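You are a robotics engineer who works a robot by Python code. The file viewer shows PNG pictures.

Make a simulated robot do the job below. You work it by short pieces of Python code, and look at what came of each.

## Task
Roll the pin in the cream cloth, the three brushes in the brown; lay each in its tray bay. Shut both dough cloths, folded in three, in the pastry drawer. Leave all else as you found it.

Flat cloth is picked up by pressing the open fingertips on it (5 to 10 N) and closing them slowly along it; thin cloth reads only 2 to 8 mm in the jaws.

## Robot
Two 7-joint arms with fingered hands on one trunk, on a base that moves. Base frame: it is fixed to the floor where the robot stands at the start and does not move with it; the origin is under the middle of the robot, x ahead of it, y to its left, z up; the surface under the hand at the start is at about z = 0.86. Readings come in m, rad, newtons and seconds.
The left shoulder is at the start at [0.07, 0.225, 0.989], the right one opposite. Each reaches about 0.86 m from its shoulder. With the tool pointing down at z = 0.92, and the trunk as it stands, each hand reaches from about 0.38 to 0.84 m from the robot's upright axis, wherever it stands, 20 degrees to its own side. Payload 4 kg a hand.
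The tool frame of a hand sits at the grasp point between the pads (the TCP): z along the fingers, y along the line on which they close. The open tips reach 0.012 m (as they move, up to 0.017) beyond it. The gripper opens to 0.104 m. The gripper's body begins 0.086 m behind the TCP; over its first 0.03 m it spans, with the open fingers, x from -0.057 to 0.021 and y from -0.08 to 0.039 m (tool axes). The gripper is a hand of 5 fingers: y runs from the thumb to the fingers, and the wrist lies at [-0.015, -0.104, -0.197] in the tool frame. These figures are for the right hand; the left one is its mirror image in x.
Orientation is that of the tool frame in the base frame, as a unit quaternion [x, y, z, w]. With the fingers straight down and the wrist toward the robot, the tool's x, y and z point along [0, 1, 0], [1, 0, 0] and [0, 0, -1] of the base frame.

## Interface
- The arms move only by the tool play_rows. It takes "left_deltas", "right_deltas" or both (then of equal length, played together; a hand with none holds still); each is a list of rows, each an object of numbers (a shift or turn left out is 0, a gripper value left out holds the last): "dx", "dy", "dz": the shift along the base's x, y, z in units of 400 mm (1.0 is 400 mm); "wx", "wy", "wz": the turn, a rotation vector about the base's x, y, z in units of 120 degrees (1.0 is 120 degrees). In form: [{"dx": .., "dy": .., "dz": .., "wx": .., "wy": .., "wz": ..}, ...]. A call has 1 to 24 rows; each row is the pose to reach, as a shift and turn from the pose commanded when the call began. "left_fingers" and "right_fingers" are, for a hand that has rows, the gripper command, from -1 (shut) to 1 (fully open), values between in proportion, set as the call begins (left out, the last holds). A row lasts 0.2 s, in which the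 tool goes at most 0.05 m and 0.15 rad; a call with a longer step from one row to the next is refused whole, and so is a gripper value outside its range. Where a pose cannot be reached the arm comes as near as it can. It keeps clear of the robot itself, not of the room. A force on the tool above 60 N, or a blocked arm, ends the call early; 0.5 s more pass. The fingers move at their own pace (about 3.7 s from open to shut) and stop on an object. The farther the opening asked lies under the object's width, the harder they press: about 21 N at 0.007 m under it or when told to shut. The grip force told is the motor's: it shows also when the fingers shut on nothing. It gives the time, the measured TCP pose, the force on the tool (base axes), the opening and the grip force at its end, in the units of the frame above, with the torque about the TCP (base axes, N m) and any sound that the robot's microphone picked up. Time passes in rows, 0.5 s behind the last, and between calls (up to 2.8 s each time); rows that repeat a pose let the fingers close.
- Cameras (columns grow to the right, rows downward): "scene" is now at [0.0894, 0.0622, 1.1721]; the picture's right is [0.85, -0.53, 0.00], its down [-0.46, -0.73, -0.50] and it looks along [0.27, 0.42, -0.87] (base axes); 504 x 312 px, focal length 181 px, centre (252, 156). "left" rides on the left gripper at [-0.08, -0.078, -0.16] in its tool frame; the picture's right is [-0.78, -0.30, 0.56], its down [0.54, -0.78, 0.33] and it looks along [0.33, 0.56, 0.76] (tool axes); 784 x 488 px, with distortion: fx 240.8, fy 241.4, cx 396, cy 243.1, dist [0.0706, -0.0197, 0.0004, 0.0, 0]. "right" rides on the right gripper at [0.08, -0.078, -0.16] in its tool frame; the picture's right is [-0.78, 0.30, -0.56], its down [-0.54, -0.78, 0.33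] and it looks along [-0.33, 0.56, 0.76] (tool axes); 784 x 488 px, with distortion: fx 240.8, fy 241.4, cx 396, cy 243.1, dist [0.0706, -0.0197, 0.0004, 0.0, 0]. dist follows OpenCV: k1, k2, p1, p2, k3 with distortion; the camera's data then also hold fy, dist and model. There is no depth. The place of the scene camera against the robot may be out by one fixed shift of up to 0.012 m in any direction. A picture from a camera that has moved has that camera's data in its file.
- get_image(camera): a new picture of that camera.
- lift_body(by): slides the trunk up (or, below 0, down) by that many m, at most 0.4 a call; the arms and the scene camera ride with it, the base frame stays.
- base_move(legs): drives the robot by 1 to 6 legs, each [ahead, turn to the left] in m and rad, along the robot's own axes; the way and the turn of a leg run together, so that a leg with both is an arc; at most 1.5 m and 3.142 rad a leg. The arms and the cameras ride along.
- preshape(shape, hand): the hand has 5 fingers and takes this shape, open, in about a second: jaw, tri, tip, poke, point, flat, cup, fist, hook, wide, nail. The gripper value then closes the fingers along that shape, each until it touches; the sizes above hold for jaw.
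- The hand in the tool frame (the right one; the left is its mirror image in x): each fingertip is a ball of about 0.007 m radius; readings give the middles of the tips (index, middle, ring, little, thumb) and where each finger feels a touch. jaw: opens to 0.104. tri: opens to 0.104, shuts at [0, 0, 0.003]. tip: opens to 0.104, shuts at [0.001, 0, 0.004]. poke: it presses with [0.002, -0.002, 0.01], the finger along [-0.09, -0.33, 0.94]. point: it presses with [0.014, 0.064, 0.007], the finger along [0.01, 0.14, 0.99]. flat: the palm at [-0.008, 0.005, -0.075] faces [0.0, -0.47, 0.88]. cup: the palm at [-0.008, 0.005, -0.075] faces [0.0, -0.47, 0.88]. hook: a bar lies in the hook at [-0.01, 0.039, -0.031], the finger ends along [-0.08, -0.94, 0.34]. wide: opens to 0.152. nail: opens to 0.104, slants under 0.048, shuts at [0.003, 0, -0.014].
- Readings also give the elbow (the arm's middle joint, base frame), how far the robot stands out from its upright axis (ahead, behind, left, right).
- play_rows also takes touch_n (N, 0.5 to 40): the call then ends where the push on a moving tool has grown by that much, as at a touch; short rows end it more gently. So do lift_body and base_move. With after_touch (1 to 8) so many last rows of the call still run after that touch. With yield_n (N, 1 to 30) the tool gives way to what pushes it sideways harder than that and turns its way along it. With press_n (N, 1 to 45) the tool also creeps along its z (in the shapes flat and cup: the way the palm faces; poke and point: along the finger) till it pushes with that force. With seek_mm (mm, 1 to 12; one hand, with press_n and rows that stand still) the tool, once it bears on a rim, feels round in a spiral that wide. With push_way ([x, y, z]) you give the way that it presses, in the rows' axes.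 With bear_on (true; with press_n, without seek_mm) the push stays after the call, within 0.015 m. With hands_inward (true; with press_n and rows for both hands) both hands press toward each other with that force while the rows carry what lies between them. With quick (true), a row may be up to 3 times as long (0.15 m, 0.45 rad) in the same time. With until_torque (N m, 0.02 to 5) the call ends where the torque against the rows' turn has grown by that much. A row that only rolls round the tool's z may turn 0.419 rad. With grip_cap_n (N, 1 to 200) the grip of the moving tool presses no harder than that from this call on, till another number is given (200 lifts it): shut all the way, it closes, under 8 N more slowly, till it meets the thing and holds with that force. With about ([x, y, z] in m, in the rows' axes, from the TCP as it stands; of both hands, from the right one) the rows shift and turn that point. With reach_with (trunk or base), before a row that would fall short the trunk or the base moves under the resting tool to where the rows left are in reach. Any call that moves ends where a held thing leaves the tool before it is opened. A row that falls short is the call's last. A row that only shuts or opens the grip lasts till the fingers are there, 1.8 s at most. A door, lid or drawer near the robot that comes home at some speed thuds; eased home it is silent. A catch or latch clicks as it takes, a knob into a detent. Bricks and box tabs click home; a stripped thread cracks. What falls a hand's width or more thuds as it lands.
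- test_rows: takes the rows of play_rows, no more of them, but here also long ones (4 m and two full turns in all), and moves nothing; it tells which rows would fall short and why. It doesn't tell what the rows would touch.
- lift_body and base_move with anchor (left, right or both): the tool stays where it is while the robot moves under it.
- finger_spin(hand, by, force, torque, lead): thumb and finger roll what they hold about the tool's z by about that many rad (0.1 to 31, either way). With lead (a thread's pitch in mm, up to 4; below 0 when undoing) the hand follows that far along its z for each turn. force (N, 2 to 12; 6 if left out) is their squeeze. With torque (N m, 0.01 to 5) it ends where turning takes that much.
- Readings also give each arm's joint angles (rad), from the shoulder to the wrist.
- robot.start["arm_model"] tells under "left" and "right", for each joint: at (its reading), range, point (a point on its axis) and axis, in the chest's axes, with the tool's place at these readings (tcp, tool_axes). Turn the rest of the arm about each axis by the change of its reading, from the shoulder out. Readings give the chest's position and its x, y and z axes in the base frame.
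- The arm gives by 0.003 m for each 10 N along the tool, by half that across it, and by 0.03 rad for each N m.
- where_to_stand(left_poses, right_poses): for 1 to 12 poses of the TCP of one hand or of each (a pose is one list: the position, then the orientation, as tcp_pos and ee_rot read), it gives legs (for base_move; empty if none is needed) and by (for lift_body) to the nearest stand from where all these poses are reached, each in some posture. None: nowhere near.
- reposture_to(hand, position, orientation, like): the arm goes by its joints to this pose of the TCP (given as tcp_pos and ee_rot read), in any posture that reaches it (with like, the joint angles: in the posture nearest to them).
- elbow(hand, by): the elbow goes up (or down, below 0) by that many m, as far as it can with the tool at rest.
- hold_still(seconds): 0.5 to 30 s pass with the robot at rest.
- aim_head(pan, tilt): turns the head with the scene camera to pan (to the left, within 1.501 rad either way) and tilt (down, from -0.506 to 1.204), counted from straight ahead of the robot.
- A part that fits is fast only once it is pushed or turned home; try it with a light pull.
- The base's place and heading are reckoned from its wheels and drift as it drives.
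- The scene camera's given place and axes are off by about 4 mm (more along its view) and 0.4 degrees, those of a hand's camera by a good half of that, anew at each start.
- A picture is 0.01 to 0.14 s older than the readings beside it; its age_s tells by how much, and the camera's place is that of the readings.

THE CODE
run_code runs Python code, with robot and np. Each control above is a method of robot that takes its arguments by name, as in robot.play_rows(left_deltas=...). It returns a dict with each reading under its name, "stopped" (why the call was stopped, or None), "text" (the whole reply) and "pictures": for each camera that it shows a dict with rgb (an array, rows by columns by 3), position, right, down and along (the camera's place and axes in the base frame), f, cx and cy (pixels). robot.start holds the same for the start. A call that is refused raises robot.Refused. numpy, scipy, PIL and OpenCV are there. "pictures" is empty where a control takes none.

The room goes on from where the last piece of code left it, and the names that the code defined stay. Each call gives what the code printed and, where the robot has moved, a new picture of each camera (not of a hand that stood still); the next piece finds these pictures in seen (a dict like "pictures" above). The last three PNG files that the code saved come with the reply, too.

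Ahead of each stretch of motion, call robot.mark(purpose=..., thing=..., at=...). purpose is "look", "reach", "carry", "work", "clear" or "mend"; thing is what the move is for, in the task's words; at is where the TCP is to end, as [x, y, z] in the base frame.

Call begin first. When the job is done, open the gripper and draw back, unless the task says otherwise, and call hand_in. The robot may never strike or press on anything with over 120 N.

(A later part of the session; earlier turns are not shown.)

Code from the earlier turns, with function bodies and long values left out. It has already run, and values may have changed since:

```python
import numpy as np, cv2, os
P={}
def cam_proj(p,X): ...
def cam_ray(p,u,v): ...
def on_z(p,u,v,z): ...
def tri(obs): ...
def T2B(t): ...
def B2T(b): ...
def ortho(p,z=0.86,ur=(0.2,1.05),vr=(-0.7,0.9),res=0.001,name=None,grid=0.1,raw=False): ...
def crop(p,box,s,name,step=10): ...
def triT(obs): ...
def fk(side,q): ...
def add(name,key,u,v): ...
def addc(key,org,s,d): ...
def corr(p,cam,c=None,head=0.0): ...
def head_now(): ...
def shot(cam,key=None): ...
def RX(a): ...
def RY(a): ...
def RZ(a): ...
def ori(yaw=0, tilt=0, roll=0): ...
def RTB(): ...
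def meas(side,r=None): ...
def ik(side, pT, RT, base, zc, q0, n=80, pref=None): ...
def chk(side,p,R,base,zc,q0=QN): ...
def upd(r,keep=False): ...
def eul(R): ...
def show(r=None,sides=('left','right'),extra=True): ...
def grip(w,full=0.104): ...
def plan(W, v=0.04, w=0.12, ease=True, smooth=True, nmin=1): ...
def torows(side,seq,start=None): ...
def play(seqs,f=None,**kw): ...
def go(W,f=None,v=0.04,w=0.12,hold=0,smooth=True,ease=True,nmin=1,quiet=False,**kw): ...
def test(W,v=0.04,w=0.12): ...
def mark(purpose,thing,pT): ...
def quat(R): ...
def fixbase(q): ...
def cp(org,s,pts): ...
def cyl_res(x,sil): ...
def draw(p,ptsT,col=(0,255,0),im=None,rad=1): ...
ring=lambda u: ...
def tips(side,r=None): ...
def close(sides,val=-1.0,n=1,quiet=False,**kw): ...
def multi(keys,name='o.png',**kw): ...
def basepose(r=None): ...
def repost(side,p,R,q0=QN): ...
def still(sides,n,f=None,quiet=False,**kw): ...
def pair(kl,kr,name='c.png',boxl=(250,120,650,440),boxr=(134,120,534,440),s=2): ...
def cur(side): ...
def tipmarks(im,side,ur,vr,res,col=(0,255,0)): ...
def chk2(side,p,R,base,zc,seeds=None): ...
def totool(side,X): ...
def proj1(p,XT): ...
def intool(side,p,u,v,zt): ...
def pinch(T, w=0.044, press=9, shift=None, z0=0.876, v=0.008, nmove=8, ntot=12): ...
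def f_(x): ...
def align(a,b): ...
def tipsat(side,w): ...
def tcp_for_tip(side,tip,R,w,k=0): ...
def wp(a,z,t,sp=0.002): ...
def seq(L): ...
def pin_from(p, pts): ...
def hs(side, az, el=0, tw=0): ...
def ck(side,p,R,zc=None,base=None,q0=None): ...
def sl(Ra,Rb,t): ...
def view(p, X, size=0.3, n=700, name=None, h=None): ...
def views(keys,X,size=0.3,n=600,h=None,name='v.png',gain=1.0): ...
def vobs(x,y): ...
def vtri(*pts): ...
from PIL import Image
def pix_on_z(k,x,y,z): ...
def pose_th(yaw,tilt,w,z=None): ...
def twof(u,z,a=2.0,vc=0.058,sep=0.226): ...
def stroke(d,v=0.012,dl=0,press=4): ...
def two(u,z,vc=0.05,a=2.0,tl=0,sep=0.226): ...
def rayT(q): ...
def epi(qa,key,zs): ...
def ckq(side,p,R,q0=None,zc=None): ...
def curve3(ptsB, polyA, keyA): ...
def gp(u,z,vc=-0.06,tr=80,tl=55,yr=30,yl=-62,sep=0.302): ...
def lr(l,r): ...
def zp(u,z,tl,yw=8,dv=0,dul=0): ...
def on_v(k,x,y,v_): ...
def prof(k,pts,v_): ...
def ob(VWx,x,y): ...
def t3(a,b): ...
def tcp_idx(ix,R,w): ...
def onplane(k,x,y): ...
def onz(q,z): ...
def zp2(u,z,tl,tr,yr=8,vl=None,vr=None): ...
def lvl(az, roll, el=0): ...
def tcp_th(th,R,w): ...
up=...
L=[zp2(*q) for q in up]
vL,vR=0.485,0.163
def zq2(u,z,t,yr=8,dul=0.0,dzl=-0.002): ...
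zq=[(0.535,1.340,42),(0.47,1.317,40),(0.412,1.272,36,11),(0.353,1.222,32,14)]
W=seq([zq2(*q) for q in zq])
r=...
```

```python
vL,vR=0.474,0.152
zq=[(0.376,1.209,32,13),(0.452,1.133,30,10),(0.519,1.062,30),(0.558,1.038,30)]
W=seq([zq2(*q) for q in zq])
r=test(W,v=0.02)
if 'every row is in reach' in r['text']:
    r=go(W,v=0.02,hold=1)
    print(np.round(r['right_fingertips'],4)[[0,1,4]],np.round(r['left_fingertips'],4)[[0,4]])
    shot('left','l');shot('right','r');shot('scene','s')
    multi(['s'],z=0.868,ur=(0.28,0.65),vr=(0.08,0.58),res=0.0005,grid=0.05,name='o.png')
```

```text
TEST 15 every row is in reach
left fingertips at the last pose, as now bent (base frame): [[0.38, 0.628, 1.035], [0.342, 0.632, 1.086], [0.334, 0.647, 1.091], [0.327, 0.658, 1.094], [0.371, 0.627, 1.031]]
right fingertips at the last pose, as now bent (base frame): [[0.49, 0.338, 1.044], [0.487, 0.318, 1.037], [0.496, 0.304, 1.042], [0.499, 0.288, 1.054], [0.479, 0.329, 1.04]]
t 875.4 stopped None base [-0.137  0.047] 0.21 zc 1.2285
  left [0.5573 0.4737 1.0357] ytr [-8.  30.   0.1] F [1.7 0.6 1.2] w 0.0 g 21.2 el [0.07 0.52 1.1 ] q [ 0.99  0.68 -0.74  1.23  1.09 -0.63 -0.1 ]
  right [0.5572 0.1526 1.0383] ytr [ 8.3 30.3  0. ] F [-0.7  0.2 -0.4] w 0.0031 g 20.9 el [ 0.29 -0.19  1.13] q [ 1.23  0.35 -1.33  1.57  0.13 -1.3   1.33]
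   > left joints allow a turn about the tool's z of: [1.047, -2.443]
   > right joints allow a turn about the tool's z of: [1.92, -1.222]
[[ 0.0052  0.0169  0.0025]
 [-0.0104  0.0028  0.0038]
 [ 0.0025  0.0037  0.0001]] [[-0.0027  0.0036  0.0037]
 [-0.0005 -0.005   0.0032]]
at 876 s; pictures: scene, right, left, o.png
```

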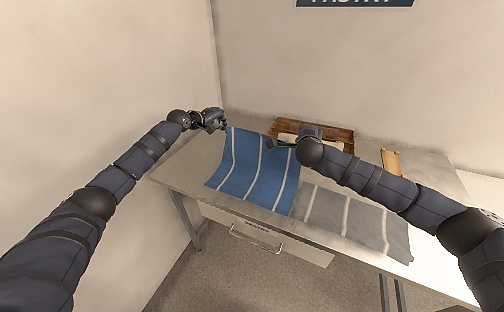

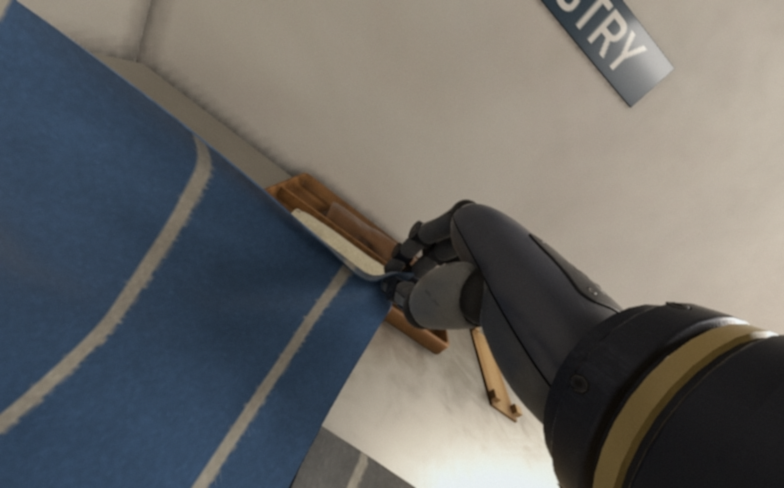

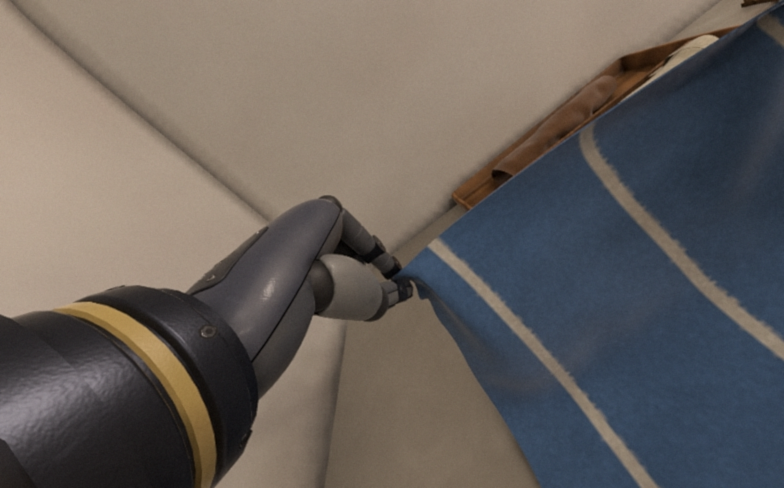

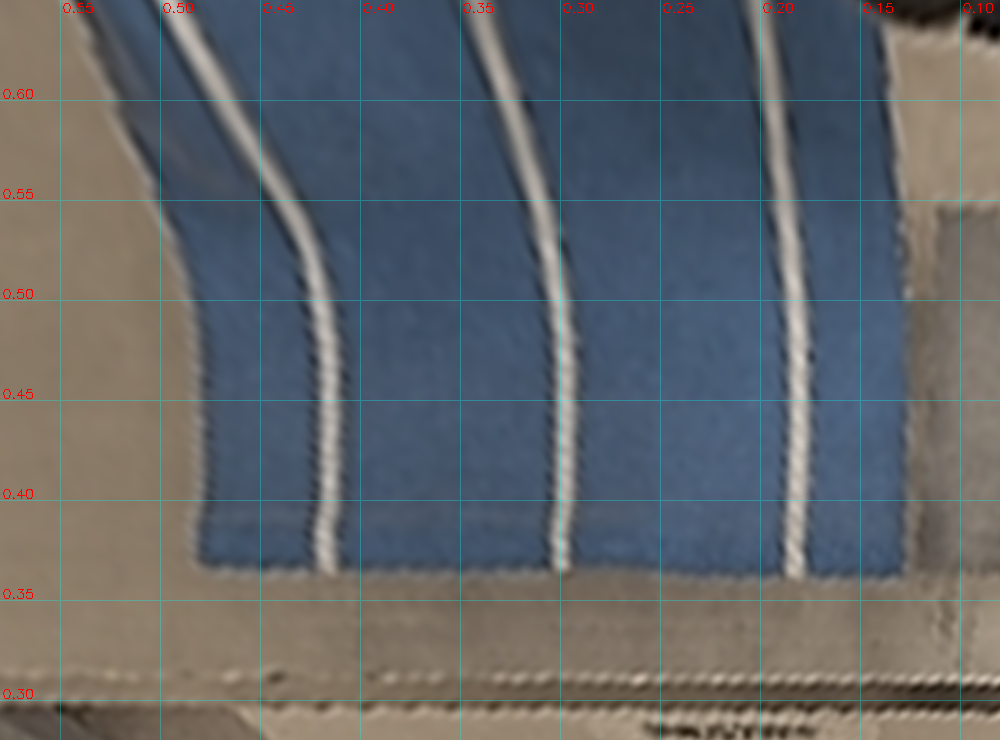

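```python
vL,vR=0.473,0.151
zq=[(0.548,1.029,30),(0.522,1.015,33),(0.459,0.956,42,10),(0.401,0.905,46,13),(0.381,0.887,44,14)]
W=seq([zq2(*q) for q in zq])
r=test(W,v=0.018)
if 'every row is in reach' in r['text']:
    r=go(W,v=0.018,hold=1)
    shot('left','l');shot('right','r');shot('scene','s')
    multi(['s'],z=0.868,ur=(0.28,0.65),vr=(0.08,0.58),res=0.0005,grid=0.05,name='o.png')
```

```text
TEST 14 every row is in reach
left fingertips at the last pose, as now bent (base frame): [[0.213, 0.57, 0.886], [0.164, 0.572, 0.927], [0.156, 0.587, 0.929], [0.148, 0.598, 0.932], [0.206, 0.57, 0.88]]
right fingertips at the last pose, as now bent (base frame): [[0.321, 0.279, 0.897], [0.322, 0.26, 0.886], [0.331, 0.246, 0.892], [0.333, 0.23, 0.903], [0.312, 0.27, 0.889]]
t 879.4 stopped None base [-0.137  0.047] 0.21 zc 1.2276
  left [0.3817 0.4735 0.8862] ytr [-7.6 44.1 -0.5] F [ 1.4 -2.5  0.1] w 0.0 g 21.1 el [-0.13  0.54  1.03] q [ 0.13  0.93 -0.48  1.66  0.89  0.04  0.01]
  right [0.3815 0.1505 0.8873] ytr [14.1 43.7 -0.3] F [-0.1 -1.6  0. ] w 0.0031 g 21.4 el [ 0.23 -0.21  1.02] q [ 0.86  0.39 -1.7   1.86 -0.6  -1.52  1.72]
   > left joints allow a turn about the tool's z of: [4.712, -0.873]
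   > right joints allow a turn about the tool's z of: [1.571, -2.094]
at 880 s; pictures: scene, right, left, o.png
```

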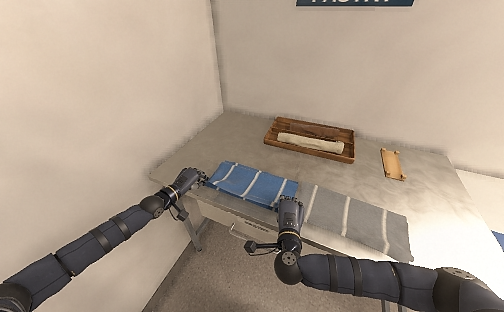

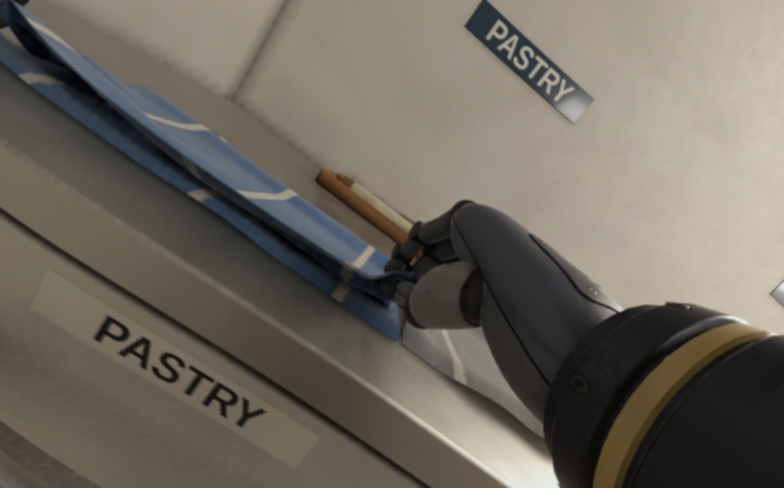

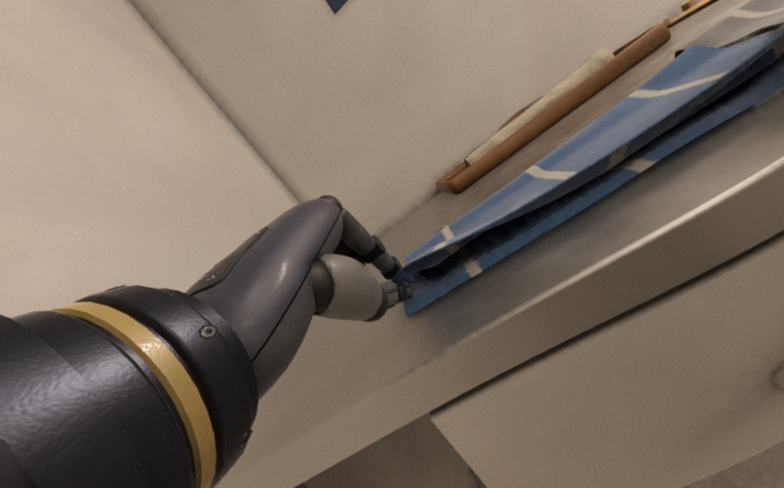

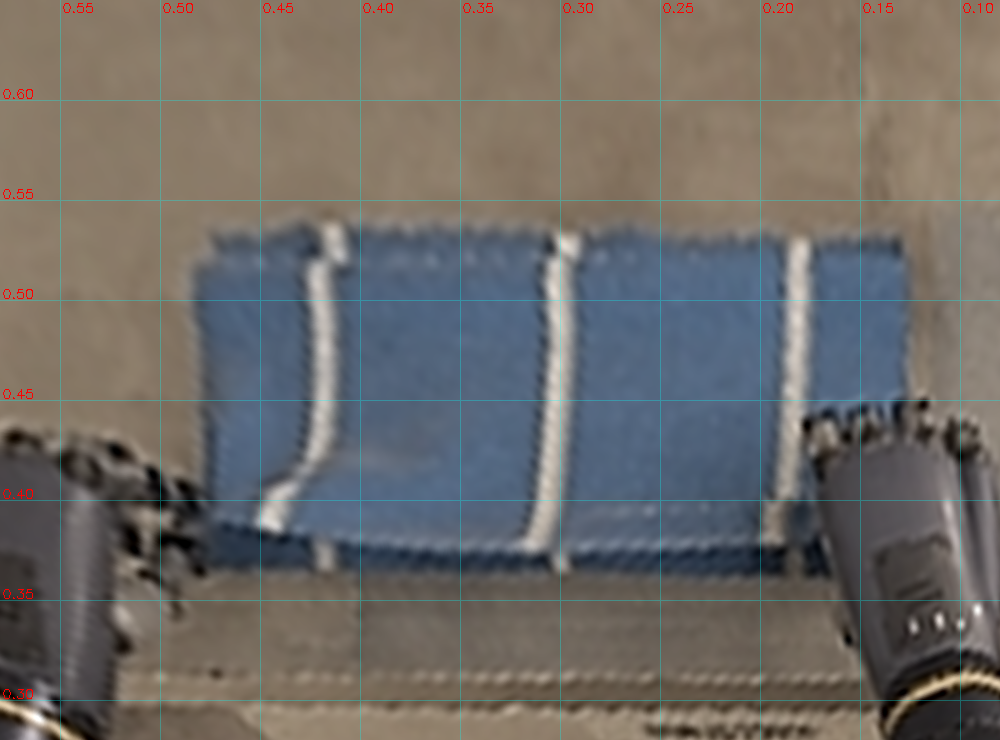

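```python
mark('clear','blue dough cloth',[0.32,0.31,0.92])
pl,Rl=cur('left'); pr,Rr=cur('right')
offs=[(0,0.002),(0,0.004),(-0.001,0.006),(-0.003,0.008),(-0.006,0.008),(-0.012,0.008),(-0.022,0.008),(-0.035,0.009),(-0.05,0.014),(-0.06,0.025),(-0.065,0.04)]
r=play({'left':[(pl+np.array([a,0,b]),Rl) for a,b in offs],'right':[(pr+np.array([a,0,b]),Rr) for a,b in offs]},{'left':grip(0.024),'right':grip(0.024)}); show(r)
shot('left','l');shot('right','r');shot('scene','s')
multi(['s'],z=0.868,ur=(0.28,0.65),vr=(-0.3,0.58),res=0.0007,grid=0.05,name='o.png')
_=views(['l','r'],[0.29,0.215,0.76],size=0.4,n=800,name='v.png',gain=1.5)
```

```text
t 882.5 stopped None base [-0.137  0.047] 0.21 zc 1.2288
  left [0.3163 0.4734 0.9254] ytr [-7.6 44.  -0.6] F [ 2.1 -1.7  0.9] w 0.0265 g 0.0 el [-0.2   0.55  1.05] q [-0.23  0.99 -0.12  1.92  0.9  -0.03  0.02]
  right [0.3166 0.1507 0.9271] ytr [14.1 43.7 -0.5] F [-1.8 -0.6  0. ] w 0.0246 g 0.0 el [ 0.22 -0.21  1.01] q [ 0.82  0.36 -1.71  2.07 -0.65 -1.73  1.58]
   > left joints allow a turn about the tool's z of: [4.538, -1.047]
   > right joints allow a turn about the tool's z of: [1.222, -2.269]
at 882 s; pictures: scene, right, left, o.png, v.png
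```

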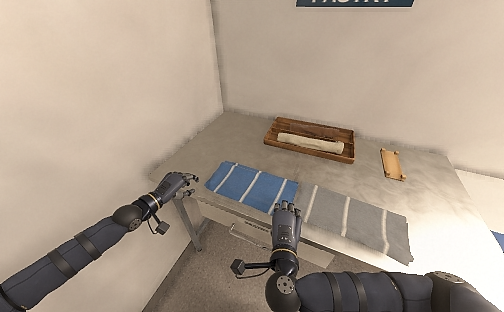

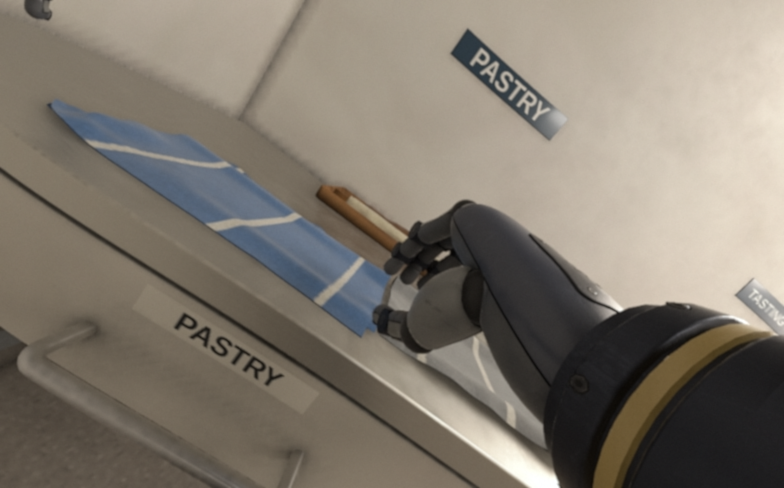

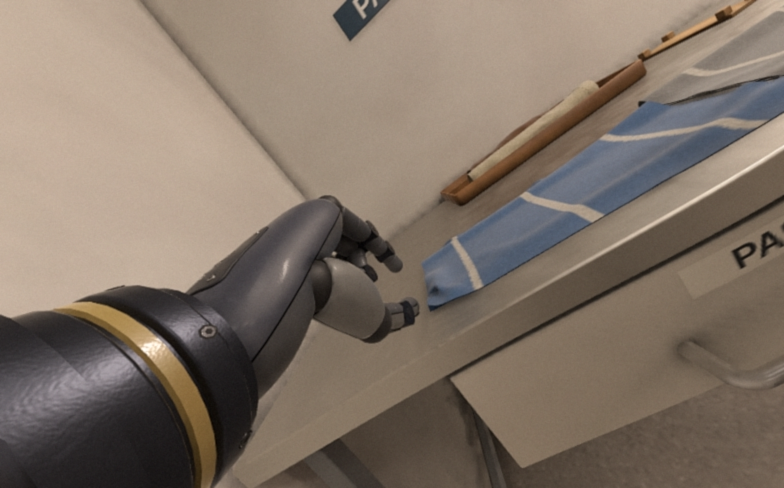

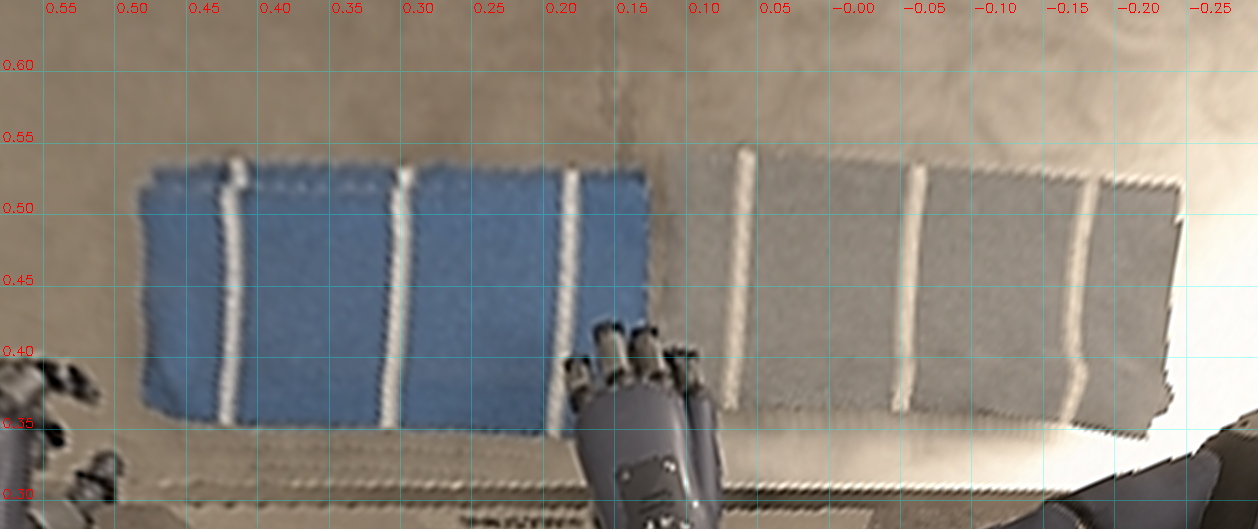

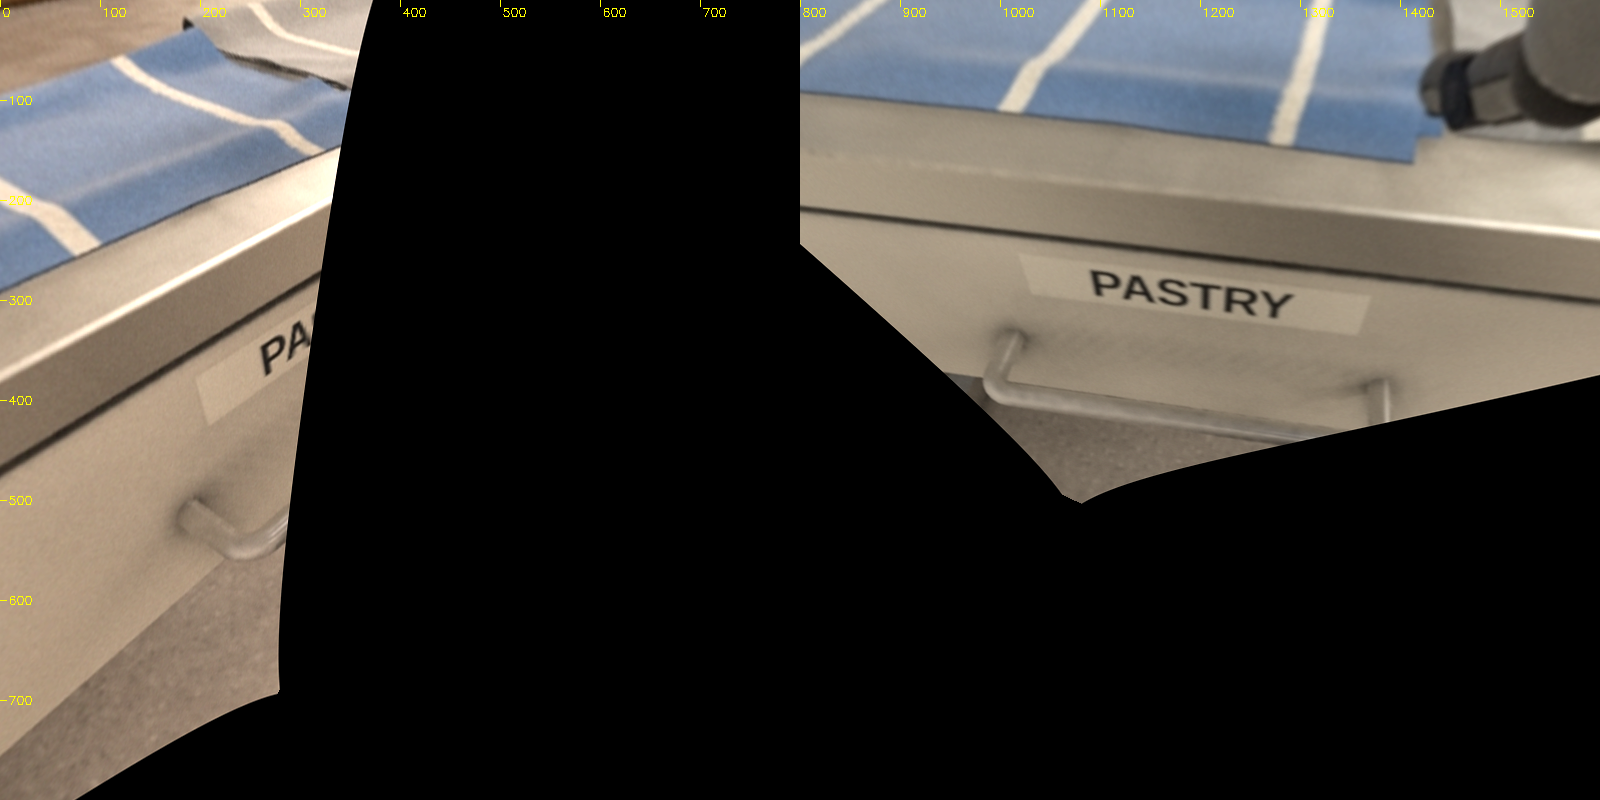

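```python
print('left post',vtri((190,515),(1012,340)))
print('left bend',vtri((243,548),(997,392)))
def onu(q,u):
    o,d=rayT(q); return (o+d*(u-o[0])/d[0]).round(3)
print('right post',onu((1378,388),0.315))
def onuk(k,x,y,u):
    p=P[k]; d=cam_ray(p,x,y); o=B2T(np.array(p['position'])); d=B2T(np.array(p['position'])+d)-o
    return (o+d*(u-o[0])/d[0]).round(3)
print('front corners',onuk('l',451,377,0.312),onuk('l',523,467,0.312),onuk('s',327,268,0.312),onuk('s',335,255,0.312),onuk('s',202,215,0.312))
print('bar',onuk('r',26,368,0.27),onuk('r',100,416,0.27),onuk('r',200,480,0.27),onuk('s',231,233,0.27),onuk('s',278,253,0.27))
_=views(['l','s'],[0.38,0.47,0.87],size=0.1,n=600,name='v.png',gain=1.5)
multi(['s'],z=0.75,ur=(0.15,0.45),vr=(-0.15,0.6),res=0.0007,grid=0.05,name='o.png')
```

```text
left post (array([0.3175, 0.3248, 0.7551]), array([3.5, 3.4]))
left bend (array([0.2864, 0.322 , 0.7527]), array([8.7, 8.2]))
right post [0.315 0.126 0.756]
front corners [0.312 0.485 0.836] [0.312 0.485 0.726] [ 0.312 -0.043  0.725] [ 0.312 -0.039  0.833] [0.312 0.482 0.727]
bar [0.27  0.309 0.767] [0.27  0.257 0.766] [0.27  0.183 0.762] [0.27  0.311 0.777] [0.27  0.128 0.779]
at 882 s; pictures: v.png, o.png
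```

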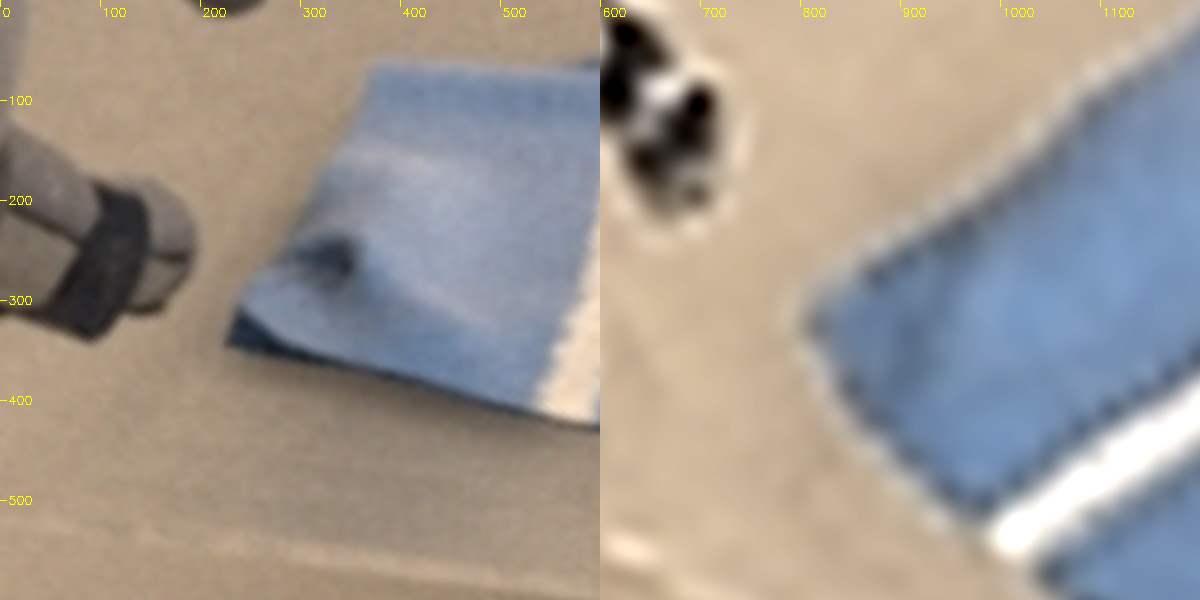

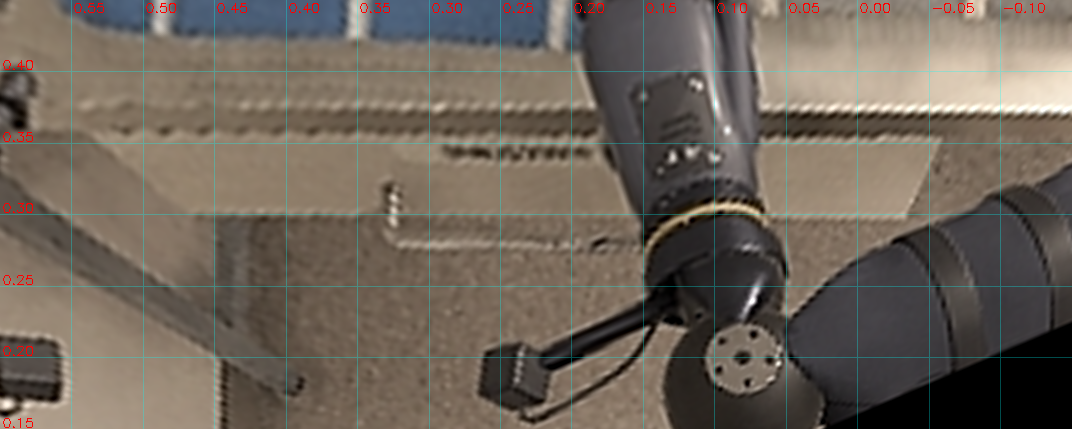

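```python
mark('reach','pastry drawer',[0.284,0.24,0.752])
r=upd(robot.base_move(legs=[[-0.18,-0.21]])); show()
upd(robot.preshape(shape='jaw',hand='left'))
RH=ori(0,50); bar=np.array([0.28,0.245,0.756])
W={'left':[(bar-0.05*RH[:,2],RH)],'right':[([0.17,-0.10,0.97],ori(10,25))]}
print(cur('left')[0],cur('right')[0])
r=test(W)
ck('left',bar,RH); ck('left',bar-np.array([0.3,0,0]),RH)
```

```text
t 884.6 stopped None base [-0.324  0.027] 0.005 zc 1.2288
  left [0.2116 0.3518 0.9251] ytr [-19.7  44.   -0.5] F [ 1.5 -0.4 -1.7] w 0.0265 g 0.1 el [-0.28  0.53  1.05] q [-0.23  1.   -0.12  1.92  0.9  -0.03  0.02]
  right [0.1442 0.0357 0.927 ] ytr [ 2.2 43.8 -0.5] F [-1.5 -2.2 -0.7] w 0.0246 g 0.0 el [-0.02 -0.29  1.01] q [ 0.81  0.36 -1.71  2.07 -0.65 -1.73  1.58]
[0.211  0.3514 0.9256] [0.1435 0.0353 0.9274]
TEST 6 every row is in reach
left fingertips at the last pose, as now bent (base frame): [[0.188, 0.317, 0.83], [0.184, 0.333, 0.83], [0.176, 0.348, 0.83], [0.155, 0.358, 0.838], [0.115, 0.298, 0.742]]
right fingertips at the last pose, as now bent (base frame): [[0.207, -0.025, 0.974], [0.216, -0.039, 0.976], [0.223, -0.055, 0.978], [0.226, -0.07, 0.99], [0.179, -0.047, 0.959]]
left [0.28  0.245 0.756] q [ 0.01  0.11 -0.14  1.31  0.58  0.23 -0.44] err 0.0 0.0 el [-0.23  0.29  0.9 ] m 0.52
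left [-0.02   0.245  0.756] q [-0.78  0.36 -0.3   1.81  0.78  0.68 -0.59] err 0.0 0.0 el [-0.46  0.36  0.99] m 0.37
at 886 s; pictures: scene, right, left
```

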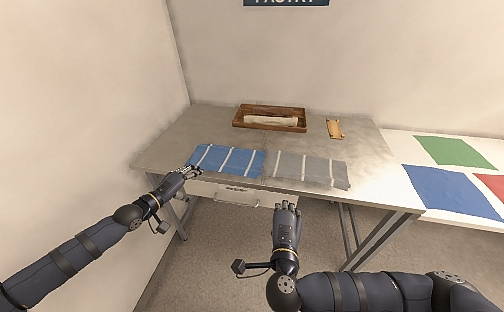

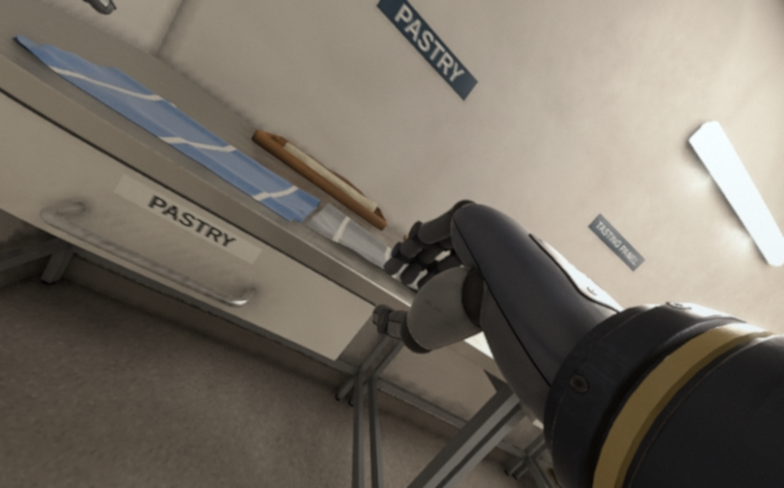

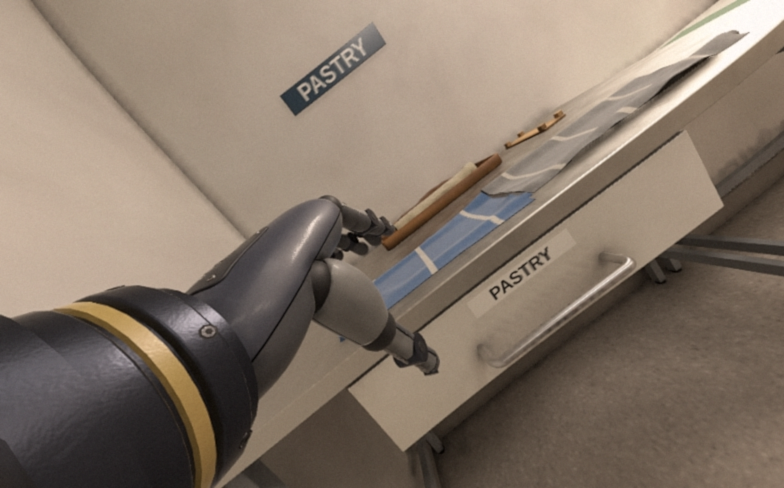

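```python
shot('left','l');shot('right','r');shot('scene','s')
_=views(['l','r','s'],[0.30,0.225,0.77],size=0.34,n=650,name='v.png',gain=1.5)
print('front BR',triT([(P['l'],723,205),(P['r'],336,360)]))
print('front TR',triT([(P['l'],683,131),(P['r'],374,308)]))
```

```text
front BR (array([ 0.3211, -0.0419,  0.7068]), array([1.2, 0.9]))
front TR (array([ 0.3186, -0.0361,  0.8244]), array([2.3, 1.7]))
at 886 s; pictures: v.png
```

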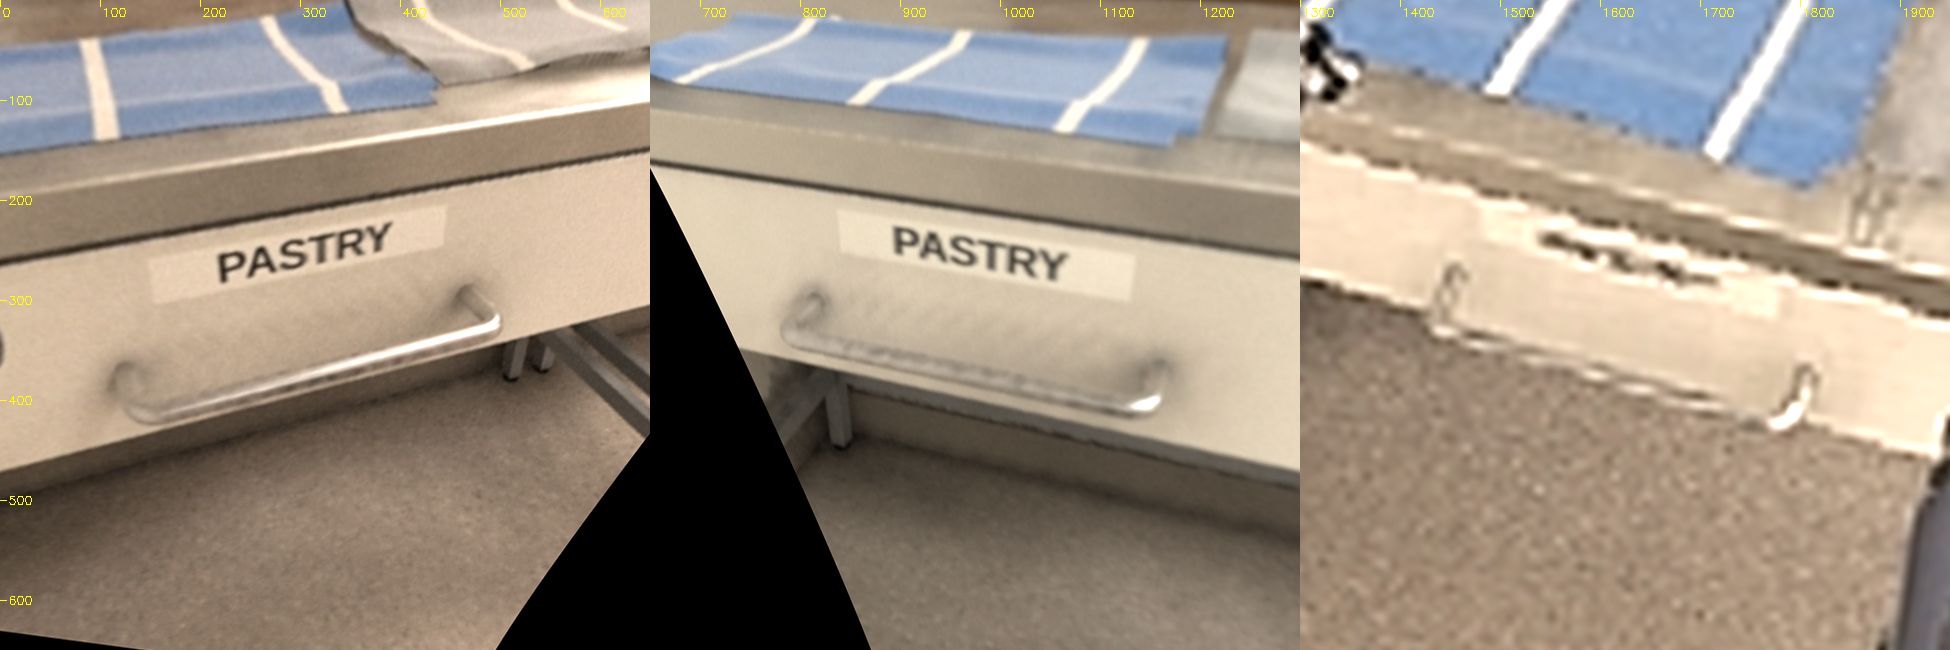

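```python
print('L post',vtri((125,378),(814,302),(1457,270)))
print('R post',vtri((467,295),(1160,368),(1807,372)))
print('L bend',vtri((148,413),(793,335),(1440,330)))
print('R bend',vtri((492,322),(1143,407),(1780,425)))
print('blue corner',vtri((435,102),(1168,144),(1810,188)))
```

```text
L post (array([0.3142, 0.3287, 0.7549]), array([0.7, 1.3, 0.2]))
R post (array([0.3138, 0.1288, 0.7558]), array([1. , 0.2, 0.2]))
L bend (array([0.2749, 0.3208, 0.7584]), array([3.2, 0.8, 0.6]))
R bend (array([0.2781, 0.1325, 0.7578]), array([5. , 1.2, 0.7]))
blue corner (array([0.3435, 0.1445, 0.8628]), array([1.4, 1.2, 0.3]))
at 886 s; pictures: none, as the robot has not moved
```

```python
RH=ori(0,50); bar=np.array([0.277,0.222,0.757]); tH=bar+0.004*RH[:,2]
W={'left':[([0.205,0.28,0.85],ori(-8,47)),(tH-0.045*RH[:,2],RH),(tH,RH)]}
r=test(W,v=0.025)
if 'every row is in reach' in r['text']:
    mark('reach','pastry drawer',tH)
    r=go({'left':W['left'][:2]},f={'left':grip(0.036)},v=0.022,quiet=True)
    r=go({'left':W['left'][2:]},v=0.012)
    shot('left','l');shot('right','r');shot('scene','s')
    _=views(['l','r'],bar,size=0.16,n=700,name='v.png',gain=1.5)
```

```text
TEST 11 every row is in reach
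left fingertips at the last pose, as now bent (base frame): [[0.232, 0.307, 0.796], [0.227, 0.324, 0.796], [0.22, 0.338, 0.798], [0.199, 0.348, 0.807], [0.159, 0.289, 0.708]]
t 889.6 stopped None base [-0.324  0.027] 0.005 zc 1.2288
  left [0.2803 0.2222 0.755 ] ytr [ 0.  50.2  0.1] F [ 1.2 -2.1 -0.2] w 0.0355 g 0.1 el [-0.23  0.26  0.9 ] q [ 0.    0.02 -0.08  1.32  0.34  0.22 -0.31]
   > left joints allow a turn about the tool's z of: [2.269, -0.175]
at 890 s; pictures: scene, left, v.png
```

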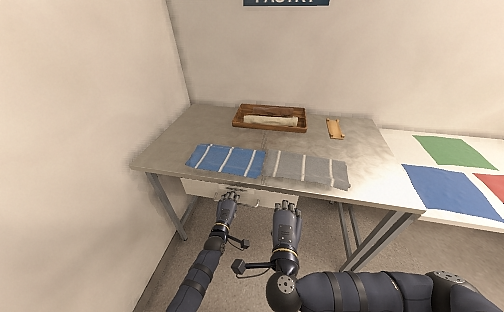

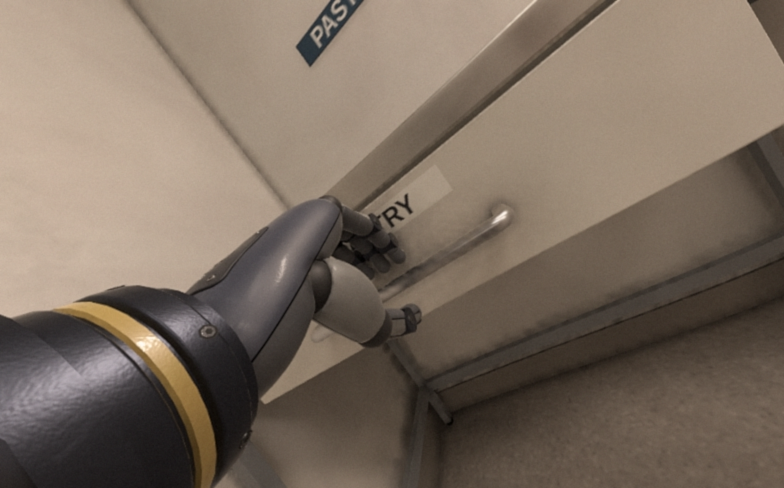

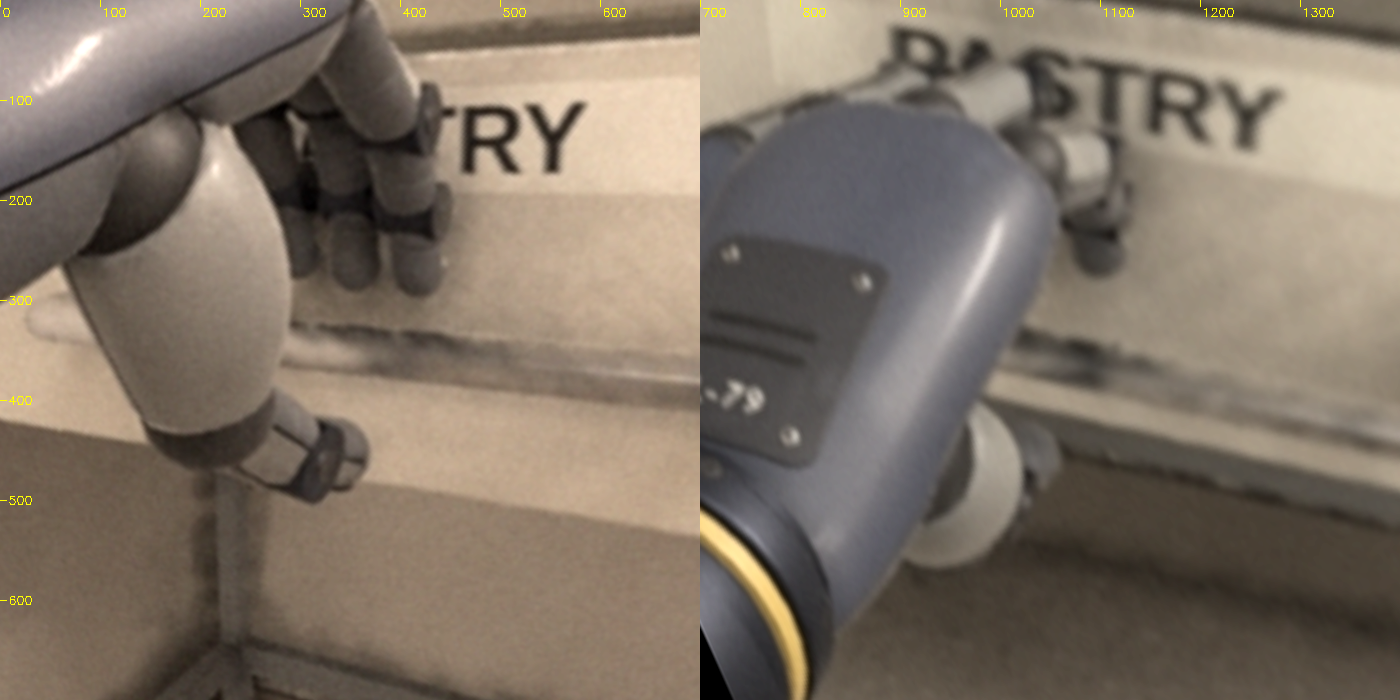

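```python
r=close(('left',),n=8)
mark('work','pastry drawer',[0.03,0.222,0.755])
p,R=cur('left')
ds=[0.003,0.008,0.016,0.028,0.044,0.062,0.08,0.098,0.116,0.134,0.152,0.168,0.182,0.192,0.198]
r=play({'left':[(p-np.array([d,0,0]),R) for d in ds]},yield_n=8); show(r,('left',))
shot('left','l');shot('right','r');shot('scene','s')
crop(P['s'],(150,140,340,290),5,'a.png',step=20)
```

```text
t 892.8 stopped None base [-0.324  0.027] 0.005 zc 1.2288
  left [0.2811 0.2225 0.7545] ytr [-0.5 50.3  0.3] F [ 3.  -2.9 -0.2] w 0.0035 g 20.6 el [-0.23  0.26  0.9 ] q [ 0.    0.02 -0.08  1.31  0.34  0.22 -0.31]
   > left_mean force: [2.96, -1.8, -0.03]
   > left_touch: [[-0.0063, 0.0026, 0.0009], [0.0107, 0.0038, 0.0011], [0.0265, 0.0036, -0.0013], [0.0463, 0.0031, -0.0061], [0.0009, -0.0071, 0.0]]
   > right_mean force: [-0.49, -3.03, -0.51]
   > left joints allow a turn about the tool's z of: [2.269, -0.175]
t 896.2 stopped None base [-0.324  0.027] 0.005 zc 1.2288
  left [0.0868 0.2227 0.754 ] ytr [-1.9 49.9  1.1] F [12.8 -1.   1.3] w 0.0023 g 20.9 el [-0.41  0.27  0.94] q [-0.56  0.07 -0.1   1.74  0.31  0.35 -0.29]
   > left_touch: [[-0.0059, 0.0058, 0.0011], [0.0115, 0.0042, 0.0016], [0.0276, 0.0042, -0.0006], [0.0453, 0.0028, -0.0062], [0.0005, -0.0051, 0.0009]]
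   > left joints allow a turn about the tool's z of: [4.887, -0.349]
at 896 s; pictures: scene, left, a.png
```

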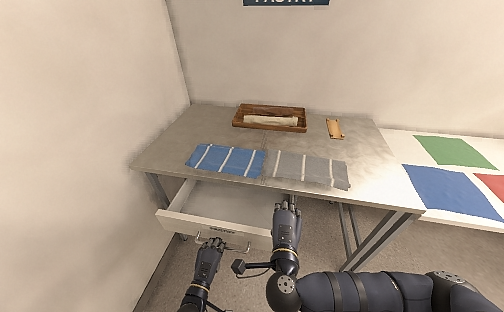

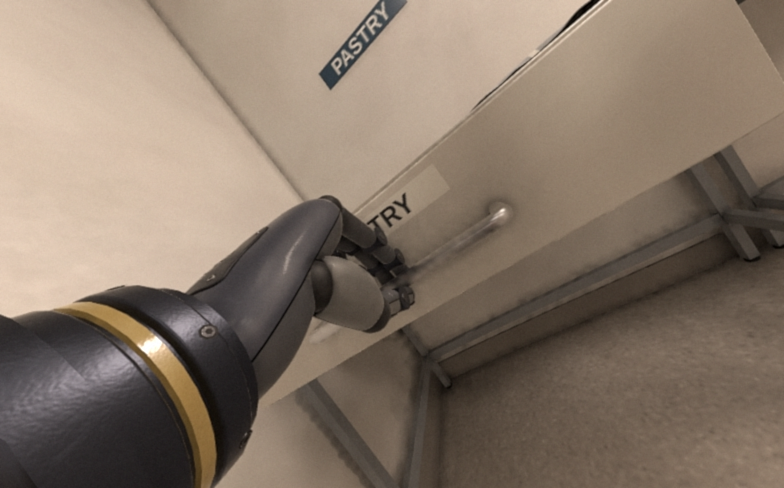

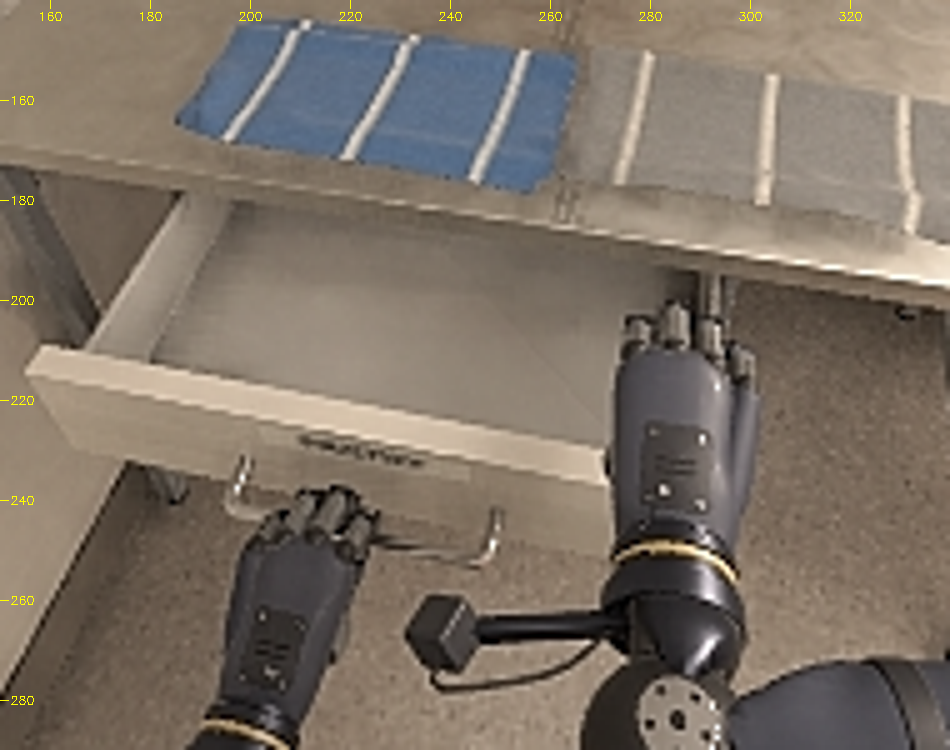

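```python
p,R=cur('left')
ds=np.linspace(0.011,0.132,12)
r=play({'left':[(p-np.array([d,0,0]),R) for d in ds]},touch_n=12); show(r,('left',))
shot('left','l');shot('right','r');shot('scene','s')
crop(P['s'],(130,150,330,312),5,'a.png',step=20)
```

```text
t 901.9 stopped None base [-0.324  0.027] 0.005 zc 1.2288
  left [-0.0452  0.2228  0.7539] ytr [-1.8 49.8  0.9] F [12.2 -0.8  0.5] w 0.0023 g 21.2 el [-0.49  0.29  1.01] q [-0.88  0.14 -0.16  1.81  0.32  0.62 -0.3 ]
   > left_touch: [[-0.0064, 0.0047, 0.0005], [0.0107, 0.0044, 0.0018], [0.0282, 0.0037, -0.0017], [0.0459, 0.0029, -0.0057], [0.0002, -0.0068, 0.0009]]
   > left joints allow a turn about the tool's z of: [4.014, -0.698]
at 902 s; pictures: scene, left, a.png
```

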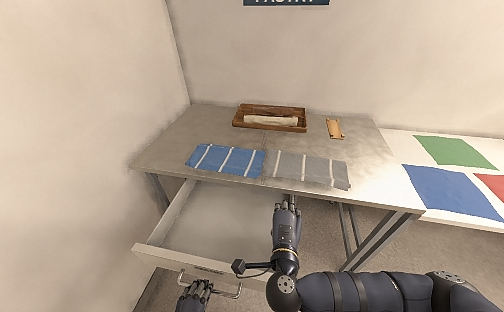

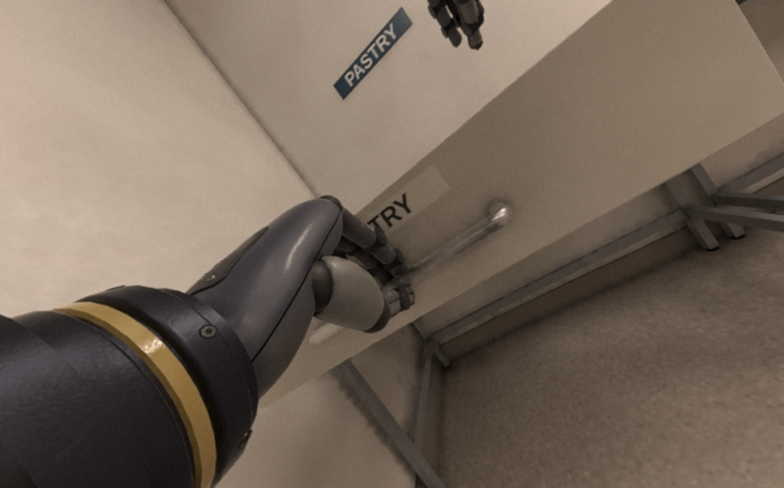

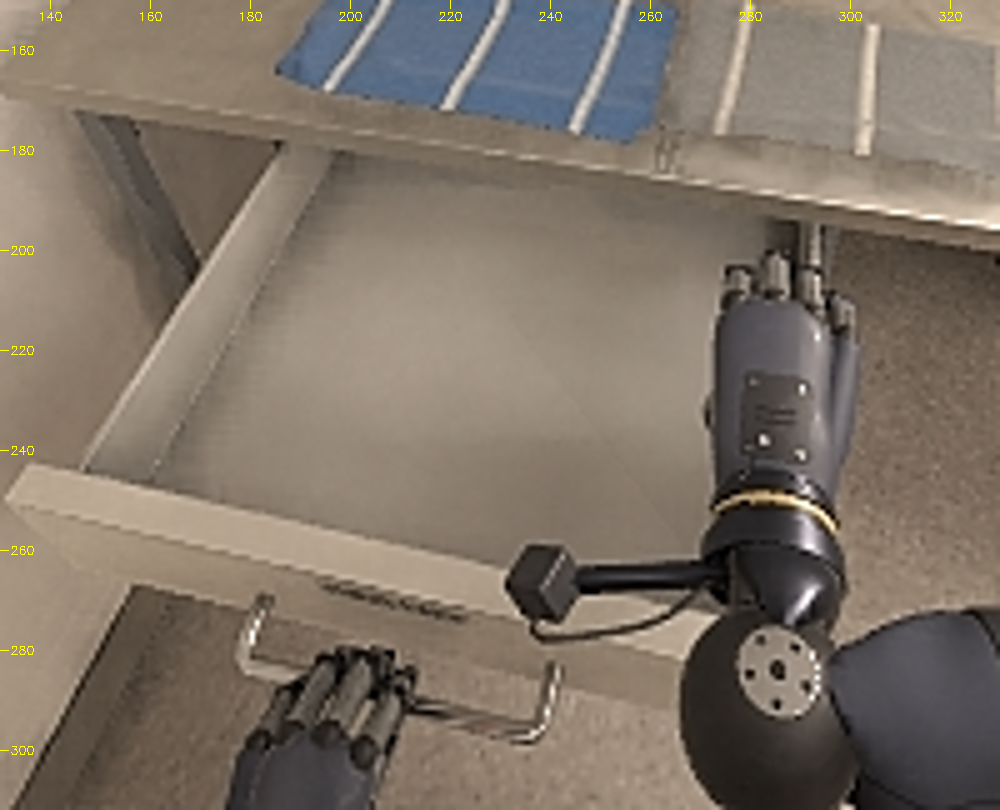

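```python
Image.fromarray(np.clip(np.asarray(P['r']['rgb']).astype(float)*1.4,0,255).astype(np.uint8)).resize((1568,976),Image.BICUBIC).save('b.png')
_=views(['s','r'],[0.3,0.23,0.76],size=0.62,n=900,h=600,name='v.png',gain=1.5)
print(B2T(np.array(P['r']['position'])),B2T(np.array(P['s']['position'])))
```

```text
Python died in this piece (out of memory, or a crash in a library). The names are as they were before it; the robot is as its last call left it.
at 902 s; pictures: b.png
```

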